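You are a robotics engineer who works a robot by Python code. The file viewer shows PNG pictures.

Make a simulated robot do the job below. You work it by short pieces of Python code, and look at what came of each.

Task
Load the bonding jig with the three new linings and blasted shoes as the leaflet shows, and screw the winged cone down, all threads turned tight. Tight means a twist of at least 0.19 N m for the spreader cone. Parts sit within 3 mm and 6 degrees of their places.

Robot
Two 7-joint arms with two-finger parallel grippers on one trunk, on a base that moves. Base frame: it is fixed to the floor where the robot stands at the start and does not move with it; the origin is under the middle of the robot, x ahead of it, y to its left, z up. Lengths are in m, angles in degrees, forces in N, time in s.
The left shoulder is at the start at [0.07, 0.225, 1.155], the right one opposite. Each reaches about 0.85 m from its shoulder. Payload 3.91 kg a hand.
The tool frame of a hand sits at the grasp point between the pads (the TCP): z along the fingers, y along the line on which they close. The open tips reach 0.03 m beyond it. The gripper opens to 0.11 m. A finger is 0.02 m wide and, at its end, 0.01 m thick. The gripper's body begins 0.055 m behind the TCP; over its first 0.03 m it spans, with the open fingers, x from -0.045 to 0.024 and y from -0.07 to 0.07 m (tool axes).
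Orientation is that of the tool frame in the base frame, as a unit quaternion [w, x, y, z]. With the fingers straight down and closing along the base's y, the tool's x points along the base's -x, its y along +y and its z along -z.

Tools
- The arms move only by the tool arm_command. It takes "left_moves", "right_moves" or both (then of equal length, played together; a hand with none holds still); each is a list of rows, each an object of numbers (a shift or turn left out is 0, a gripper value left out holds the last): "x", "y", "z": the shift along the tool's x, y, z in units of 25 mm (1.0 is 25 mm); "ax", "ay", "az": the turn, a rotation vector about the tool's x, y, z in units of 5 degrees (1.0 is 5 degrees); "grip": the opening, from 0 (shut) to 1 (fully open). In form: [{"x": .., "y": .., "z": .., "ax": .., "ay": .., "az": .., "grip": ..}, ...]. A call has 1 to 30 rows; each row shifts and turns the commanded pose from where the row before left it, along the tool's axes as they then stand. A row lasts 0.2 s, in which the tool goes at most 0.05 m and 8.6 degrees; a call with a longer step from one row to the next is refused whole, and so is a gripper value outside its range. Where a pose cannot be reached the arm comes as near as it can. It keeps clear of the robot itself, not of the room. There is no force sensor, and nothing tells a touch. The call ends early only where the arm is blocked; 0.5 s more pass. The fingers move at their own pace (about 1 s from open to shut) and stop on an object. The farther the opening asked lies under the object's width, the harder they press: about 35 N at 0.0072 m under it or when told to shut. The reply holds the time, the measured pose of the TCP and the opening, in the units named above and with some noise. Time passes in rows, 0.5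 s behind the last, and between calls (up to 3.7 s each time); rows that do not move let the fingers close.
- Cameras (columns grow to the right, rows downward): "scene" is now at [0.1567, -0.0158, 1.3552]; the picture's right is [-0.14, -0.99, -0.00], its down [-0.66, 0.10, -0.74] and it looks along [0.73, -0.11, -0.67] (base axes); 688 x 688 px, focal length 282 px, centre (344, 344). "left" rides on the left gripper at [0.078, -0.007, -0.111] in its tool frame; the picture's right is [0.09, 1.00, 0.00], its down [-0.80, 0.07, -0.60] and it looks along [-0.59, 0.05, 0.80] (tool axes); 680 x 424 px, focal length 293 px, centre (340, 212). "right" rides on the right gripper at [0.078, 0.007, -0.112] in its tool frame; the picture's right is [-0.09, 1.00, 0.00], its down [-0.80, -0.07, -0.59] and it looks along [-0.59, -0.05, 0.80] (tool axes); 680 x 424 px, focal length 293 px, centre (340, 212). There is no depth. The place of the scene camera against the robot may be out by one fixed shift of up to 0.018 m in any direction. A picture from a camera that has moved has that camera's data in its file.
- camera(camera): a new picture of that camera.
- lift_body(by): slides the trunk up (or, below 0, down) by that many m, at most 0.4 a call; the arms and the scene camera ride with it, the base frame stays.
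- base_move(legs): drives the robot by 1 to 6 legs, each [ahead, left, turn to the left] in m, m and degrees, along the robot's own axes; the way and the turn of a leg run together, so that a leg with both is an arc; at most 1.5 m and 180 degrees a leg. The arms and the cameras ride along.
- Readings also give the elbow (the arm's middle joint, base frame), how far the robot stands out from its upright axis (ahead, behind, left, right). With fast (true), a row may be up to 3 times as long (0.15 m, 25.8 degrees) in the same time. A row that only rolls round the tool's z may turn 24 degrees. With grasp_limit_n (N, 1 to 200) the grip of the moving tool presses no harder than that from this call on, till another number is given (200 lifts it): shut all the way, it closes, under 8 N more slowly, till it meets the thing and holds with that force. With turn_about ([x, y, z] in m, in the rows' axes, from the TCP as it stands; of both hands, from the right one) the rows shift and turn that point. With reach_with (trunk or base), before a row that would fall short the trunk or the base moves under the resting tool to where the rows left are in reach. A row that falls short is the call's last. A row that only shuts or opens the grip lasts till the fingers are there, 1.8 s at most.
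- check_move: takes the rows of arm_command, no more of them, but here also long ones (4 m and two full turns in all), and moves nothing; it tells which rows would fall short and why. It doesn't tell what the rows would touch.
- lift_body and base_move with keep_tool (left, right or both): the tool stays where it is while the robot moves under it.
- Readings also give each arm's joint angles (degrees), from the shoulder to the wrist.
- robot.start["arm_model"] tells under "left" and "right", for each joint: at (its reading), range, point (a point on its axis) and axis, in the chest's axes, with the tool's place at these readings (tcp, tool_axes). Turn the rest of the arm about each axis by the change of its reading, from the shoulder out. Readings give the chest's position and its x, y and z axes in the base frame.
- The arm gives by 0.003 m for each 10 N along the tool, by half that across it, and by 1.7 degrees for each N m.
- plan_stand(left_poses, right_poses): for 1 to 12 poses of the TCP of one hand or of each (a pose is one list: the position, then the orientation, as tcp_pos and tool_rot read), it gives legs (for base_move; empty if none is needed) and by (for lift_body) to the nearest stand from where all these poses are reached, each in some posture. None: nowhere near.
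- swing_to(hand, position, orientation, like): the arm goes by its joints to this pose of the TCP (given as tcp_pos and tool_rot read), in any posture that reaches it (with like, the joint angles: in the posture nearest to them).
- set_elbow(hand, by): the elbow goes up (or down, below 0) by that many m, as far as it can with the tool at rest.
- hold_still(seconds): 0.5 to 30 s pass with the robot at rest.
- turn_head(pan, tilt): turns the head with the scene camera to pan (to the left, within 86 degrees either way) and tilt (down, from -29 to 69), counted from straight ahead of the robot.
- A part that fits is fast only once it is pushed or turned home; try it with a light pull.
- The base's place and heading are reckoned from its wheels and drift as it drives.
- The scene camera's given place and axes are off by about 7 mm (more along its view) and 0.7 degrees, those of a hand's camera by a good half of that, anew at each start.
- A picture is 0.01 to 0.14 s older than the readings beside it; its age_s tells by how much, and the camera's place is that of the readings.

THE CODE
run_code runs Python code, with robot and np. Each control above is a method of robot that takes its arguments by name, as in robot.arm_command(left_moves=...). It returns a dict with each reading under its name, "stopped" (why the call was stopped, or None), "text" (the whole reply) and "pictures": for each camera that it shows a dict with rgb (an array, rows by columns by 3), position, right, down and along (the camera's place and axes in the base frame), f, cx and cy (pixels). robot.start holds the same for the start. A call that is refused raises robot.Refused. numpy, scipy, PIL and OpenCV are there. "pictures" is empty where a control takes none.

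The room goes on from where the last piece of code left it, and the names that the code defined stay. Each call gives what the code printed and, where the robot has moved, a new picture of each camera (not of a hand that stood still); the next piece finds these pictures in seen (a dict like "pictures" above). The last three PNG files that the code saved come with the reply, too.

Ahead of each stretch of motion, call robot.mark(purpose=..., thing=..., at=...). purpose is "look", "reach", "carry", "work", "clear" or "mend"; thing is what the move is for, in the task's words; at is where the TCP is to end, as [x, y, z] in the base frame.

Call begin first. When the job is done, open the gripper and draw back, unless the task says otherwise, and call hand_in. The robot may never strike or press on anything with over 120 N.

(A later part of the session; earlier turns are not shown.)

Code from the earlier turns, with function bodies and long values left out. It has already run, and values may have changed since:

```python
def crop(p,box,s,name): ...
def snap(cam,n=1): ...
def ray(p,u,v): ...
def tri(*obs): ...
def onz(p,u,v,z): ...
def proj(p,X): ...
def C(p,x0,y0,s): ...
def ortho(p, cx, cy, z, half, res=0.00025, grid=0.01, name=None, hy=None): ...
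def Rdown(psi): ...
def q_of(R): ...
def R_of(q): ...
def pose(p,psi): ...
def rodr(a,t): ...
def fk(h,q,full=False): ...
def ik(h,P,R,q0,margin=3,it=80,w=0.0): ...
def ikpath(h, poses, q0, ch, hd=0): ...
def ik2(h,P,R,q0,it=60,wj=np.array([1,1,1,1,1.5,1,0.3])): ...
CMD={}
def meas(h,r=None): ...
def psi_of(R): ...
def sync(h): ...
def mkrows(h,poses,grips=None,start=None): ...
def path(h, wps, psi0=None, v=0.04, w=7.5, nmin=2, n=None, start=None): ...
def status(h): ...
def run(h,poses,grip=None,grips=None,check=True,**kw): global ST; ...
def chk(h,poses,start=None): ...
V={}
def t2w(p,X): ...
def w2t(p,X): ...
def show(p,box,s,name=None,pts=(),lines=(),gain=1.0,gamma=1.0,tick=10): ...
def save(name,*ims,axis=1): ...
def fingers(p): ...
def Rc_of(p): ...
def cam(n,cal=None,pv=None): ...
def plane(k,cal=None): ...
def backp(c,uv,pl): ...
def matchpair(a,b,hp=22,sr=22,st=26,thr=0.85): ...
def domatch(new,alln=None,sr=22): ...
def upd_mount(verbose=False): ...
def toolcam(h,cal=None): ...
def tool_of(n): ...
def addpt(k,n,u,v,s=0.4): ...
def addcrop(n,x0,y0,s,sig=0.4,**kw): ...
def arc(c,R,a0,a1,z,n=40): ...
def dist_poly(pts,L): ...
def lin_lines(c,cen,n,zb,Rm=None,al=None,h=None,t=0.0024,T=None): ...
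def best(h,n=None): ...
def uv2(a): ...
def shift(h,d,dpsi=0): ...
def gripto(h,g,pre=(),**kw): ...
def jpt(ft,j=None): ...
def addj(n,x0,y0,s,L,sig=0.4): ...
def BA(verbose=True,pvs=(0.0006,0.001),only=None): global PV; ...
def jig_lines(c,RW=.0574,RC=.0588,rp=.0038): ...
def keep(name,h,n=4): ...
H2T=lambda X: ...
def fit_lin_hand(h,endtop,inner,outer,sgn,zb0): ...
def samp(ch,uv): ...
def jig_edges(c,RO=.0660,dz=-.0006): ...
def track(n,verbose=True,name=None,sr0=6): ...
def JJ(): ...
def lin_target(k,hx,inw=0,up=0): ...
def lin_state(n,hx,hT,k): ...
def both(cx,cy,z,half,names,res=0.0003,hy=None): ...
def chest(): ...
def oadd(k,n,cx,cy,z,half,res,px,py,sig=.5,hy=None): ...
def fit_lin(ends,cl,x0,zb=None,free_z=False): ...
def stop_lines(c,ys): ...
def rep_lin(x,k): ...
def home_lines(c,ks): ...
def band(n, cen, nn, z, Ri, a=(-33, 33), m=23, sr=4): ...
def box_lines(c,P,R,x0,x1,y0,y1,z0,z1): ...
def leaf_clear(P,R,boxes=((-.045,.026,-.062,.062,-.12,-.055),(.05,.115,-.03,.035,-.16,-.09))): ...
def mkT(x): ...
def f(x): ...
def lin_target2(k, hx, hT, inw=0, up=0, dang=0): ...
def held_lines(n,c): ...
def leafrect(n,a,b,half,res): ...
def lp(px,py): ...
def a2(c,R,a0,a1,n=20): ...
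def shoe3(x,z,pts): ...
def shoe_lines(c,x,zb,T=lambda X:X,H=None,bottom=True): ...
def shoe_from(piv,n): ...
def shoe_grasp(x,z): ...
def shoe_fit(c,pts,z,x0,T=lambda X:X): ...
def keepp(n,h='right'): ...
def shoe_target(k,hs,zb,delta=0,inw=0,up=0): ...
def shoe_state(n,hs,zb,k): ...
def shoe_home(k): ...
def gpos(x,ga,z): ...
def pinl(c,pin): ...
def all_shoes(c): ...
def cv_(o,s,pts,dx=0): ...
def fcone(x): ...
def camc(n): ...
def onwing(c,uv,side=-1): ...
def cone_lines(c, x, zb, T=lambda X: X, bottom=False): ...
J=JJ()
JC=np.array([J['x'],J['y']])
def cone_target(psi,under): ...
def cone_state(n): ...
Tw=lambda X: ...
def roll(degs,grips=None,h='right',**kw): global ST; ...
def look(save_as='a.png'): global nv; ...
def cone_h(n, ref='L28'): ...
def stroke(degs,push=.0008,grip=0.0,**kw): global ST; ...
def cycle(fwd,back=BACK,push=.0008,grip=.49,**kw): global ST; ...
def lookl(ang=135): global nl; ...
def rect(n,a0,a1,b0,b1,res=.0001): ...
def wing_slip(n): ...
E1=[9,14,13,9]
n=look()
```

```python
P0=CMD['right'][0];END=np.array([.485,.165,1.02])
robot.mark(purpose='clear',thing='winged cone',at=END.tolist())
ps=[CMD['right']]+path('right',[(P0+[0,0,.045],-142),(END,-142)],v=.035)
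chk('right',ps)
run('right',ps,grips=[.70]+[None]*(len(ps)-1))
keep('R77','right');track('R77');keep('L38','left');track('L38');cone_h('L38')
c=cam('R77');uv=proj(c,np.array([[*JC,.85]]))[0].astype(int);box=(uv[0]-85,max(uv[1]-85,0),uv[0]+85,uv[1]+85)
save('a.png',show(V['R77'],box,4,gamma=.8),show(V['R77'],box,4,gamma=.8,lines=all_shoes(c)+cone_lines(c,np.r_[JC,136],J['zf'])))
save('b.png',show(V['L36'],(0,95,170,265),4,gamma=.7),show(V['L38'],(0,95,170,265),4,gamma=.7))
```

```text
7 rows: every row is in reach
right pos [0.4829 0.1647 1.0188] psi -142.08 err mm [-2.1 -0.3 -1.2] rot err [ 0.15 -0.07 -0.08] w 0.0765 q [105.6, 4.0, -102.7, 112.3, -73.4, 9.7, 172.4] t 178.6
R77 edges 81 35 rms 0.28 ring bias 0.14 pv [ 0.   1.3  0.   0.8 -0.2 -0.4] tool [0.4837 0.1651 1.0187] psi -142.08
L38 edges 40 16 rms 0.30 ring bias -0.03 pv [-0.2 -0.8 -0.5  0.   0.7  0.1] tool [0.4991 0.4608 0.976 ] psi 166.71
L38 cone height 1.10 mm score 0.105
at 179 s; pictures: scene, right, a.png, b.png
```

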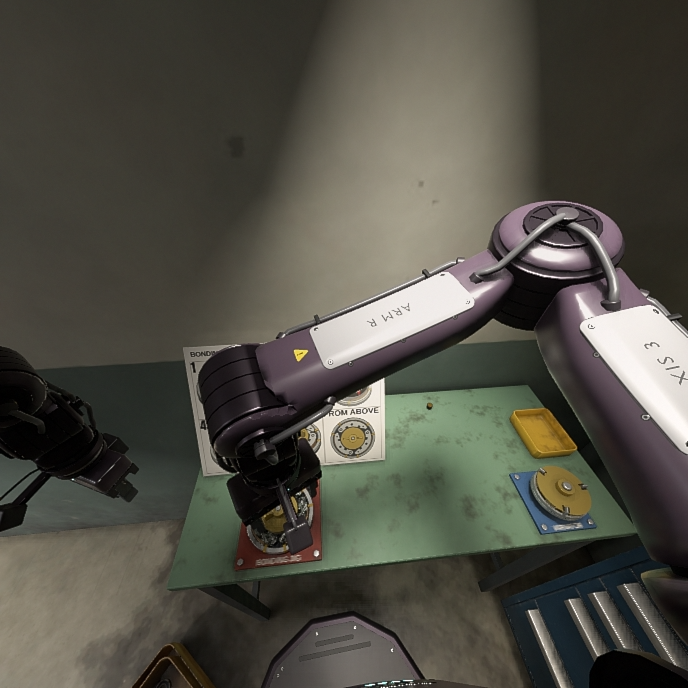

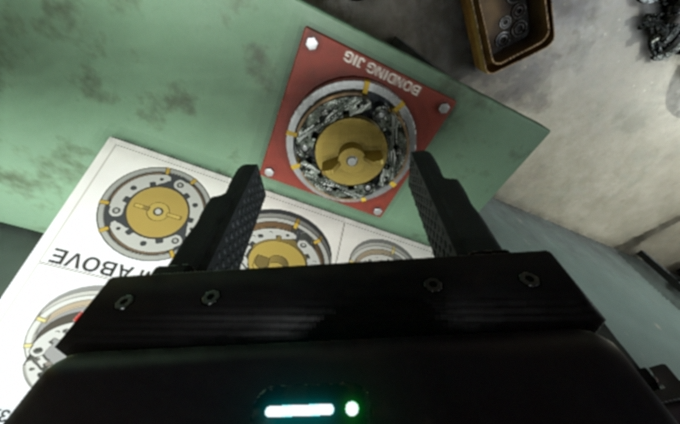

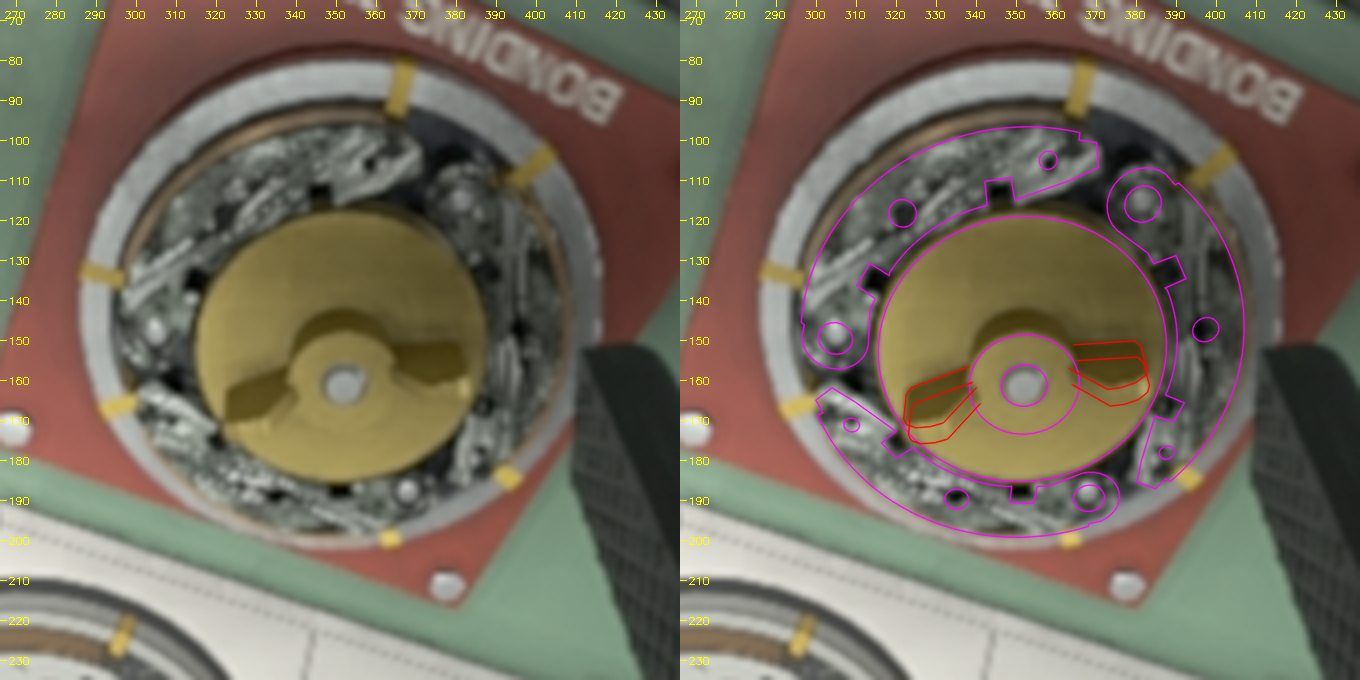

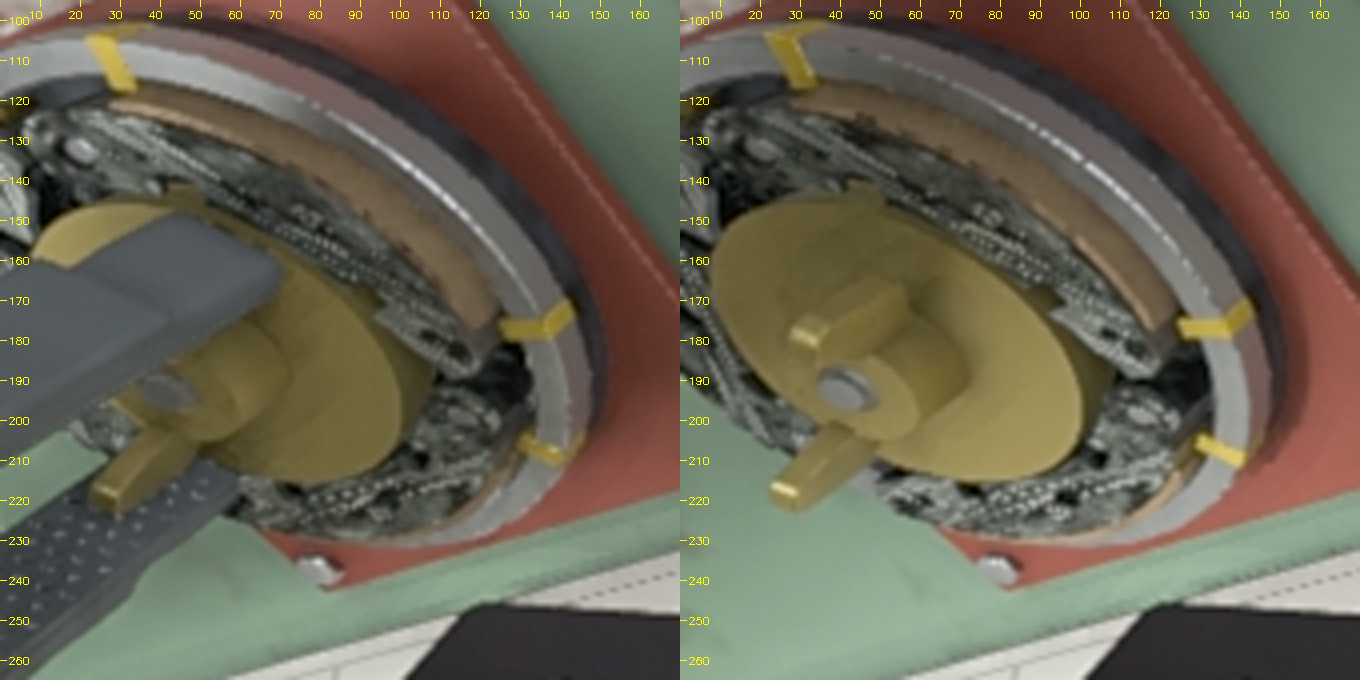

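```python
ims=[]
for m,ks in (('R73',[0,2]),('R74',[2]),('R75',[1,2])):
    c=cam(m);ims.append(show(V[m],(210,15,460,200),3.6,gamma=.75,lines=[L for L in home_lines(c,ks) if not isinstance(L,tuple)]+all_shoes(c)))
save('a.png',*ims[:2],axis=0)
c=cam('L38')
save('b.png',ims[2],show(V['L38'],(0,95,160,245),5,gamma=.75,lines=[L for L in home_lines(c,[0,1]) if not isinstance(L,tuple)]+all_shoes(c)),axis=0)
p=robot.camera(camera='scene')['pictures']['scene']
save('c.png',show(V['S3'],(380,370,650,570),3),show(p,(380,370,650,570),3))
```

```text
at 179 s; pictures: a.png, b.png, c.png
```

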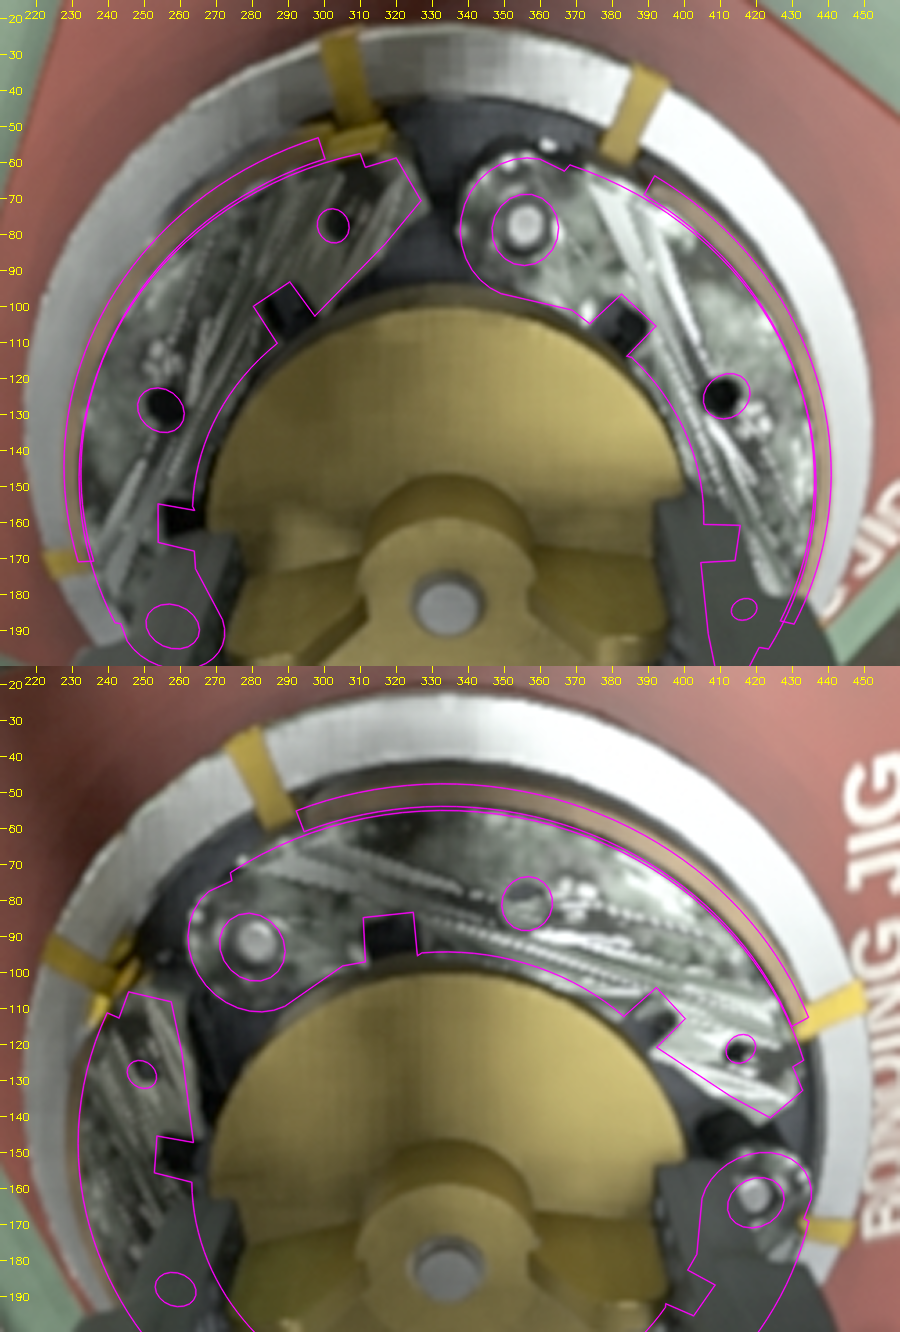

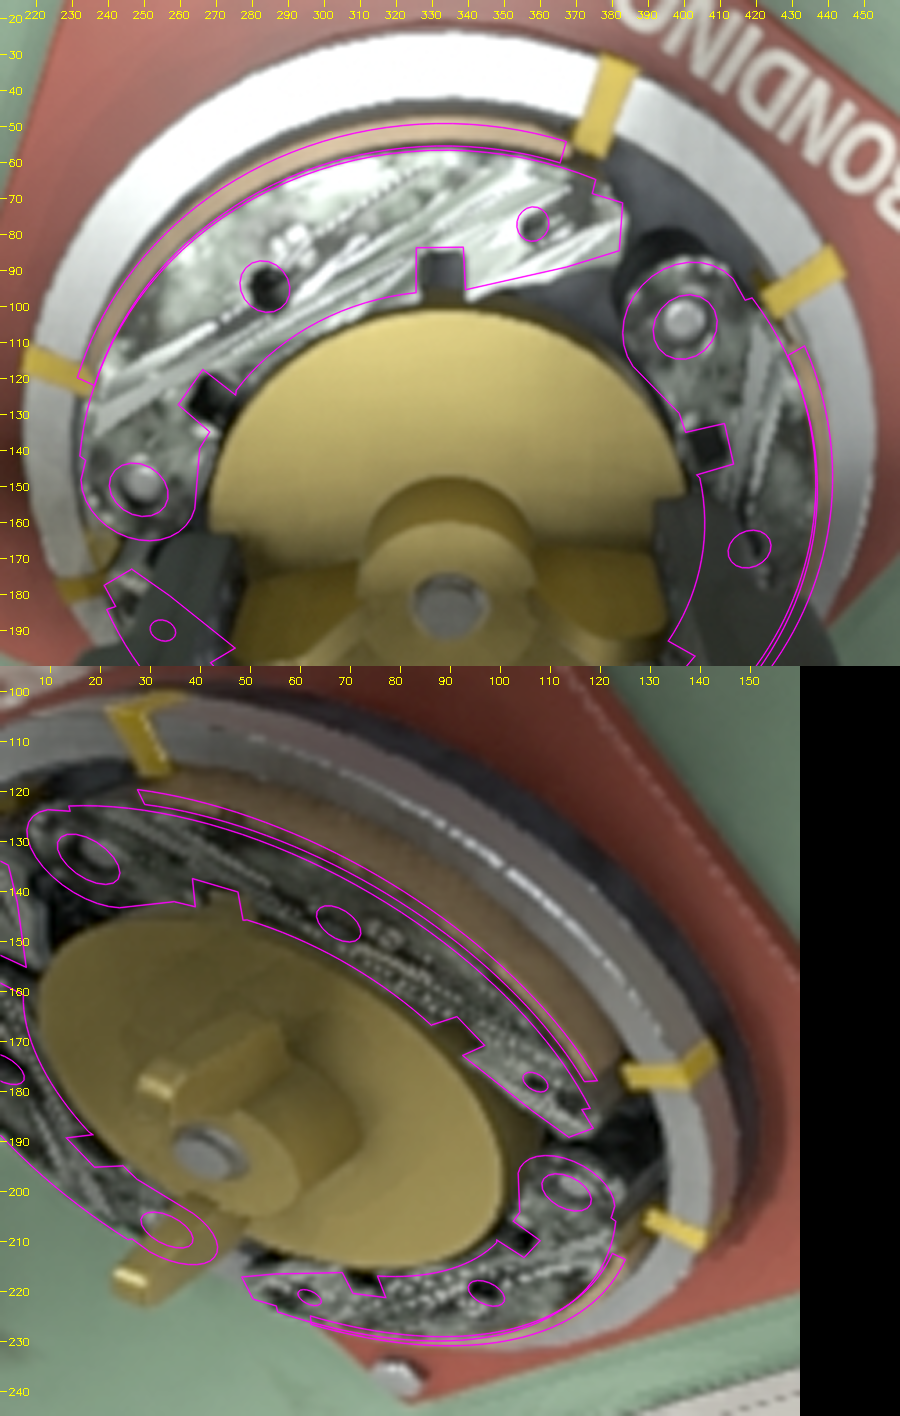

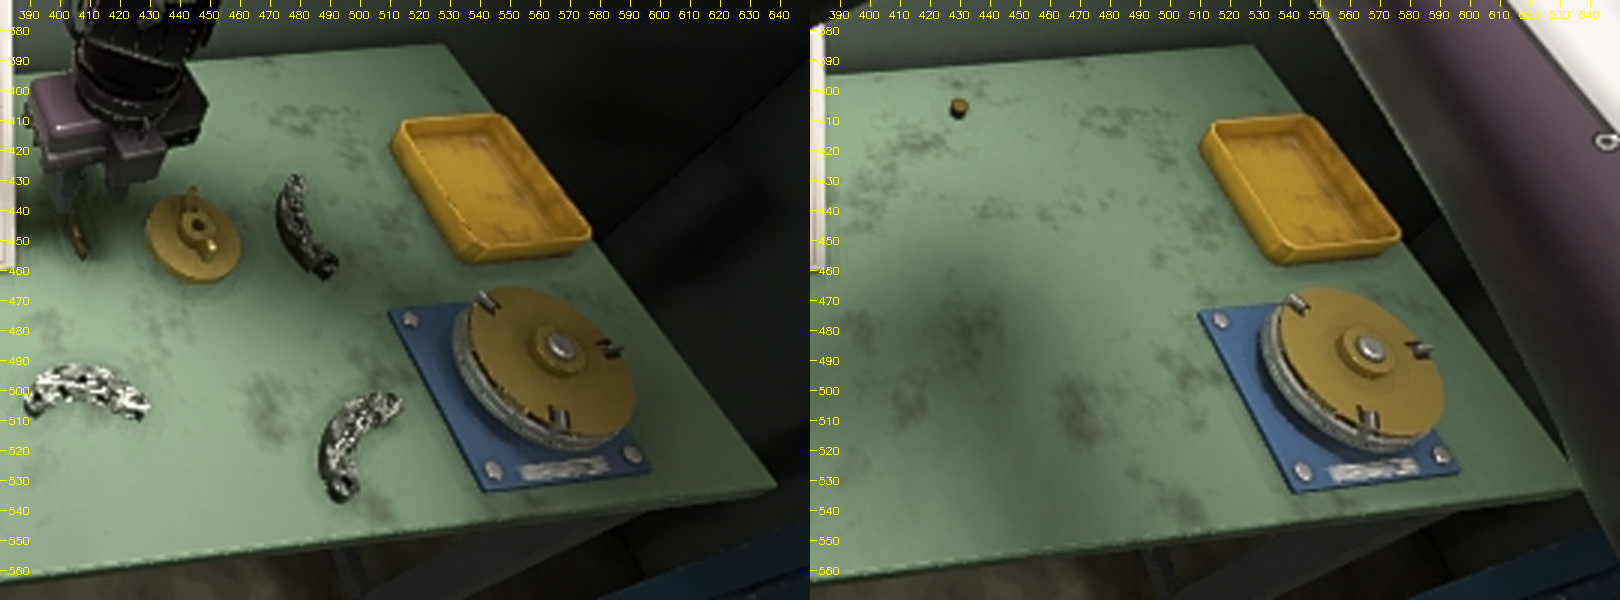

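Request:
hand_in()

```text
Handed in.
```

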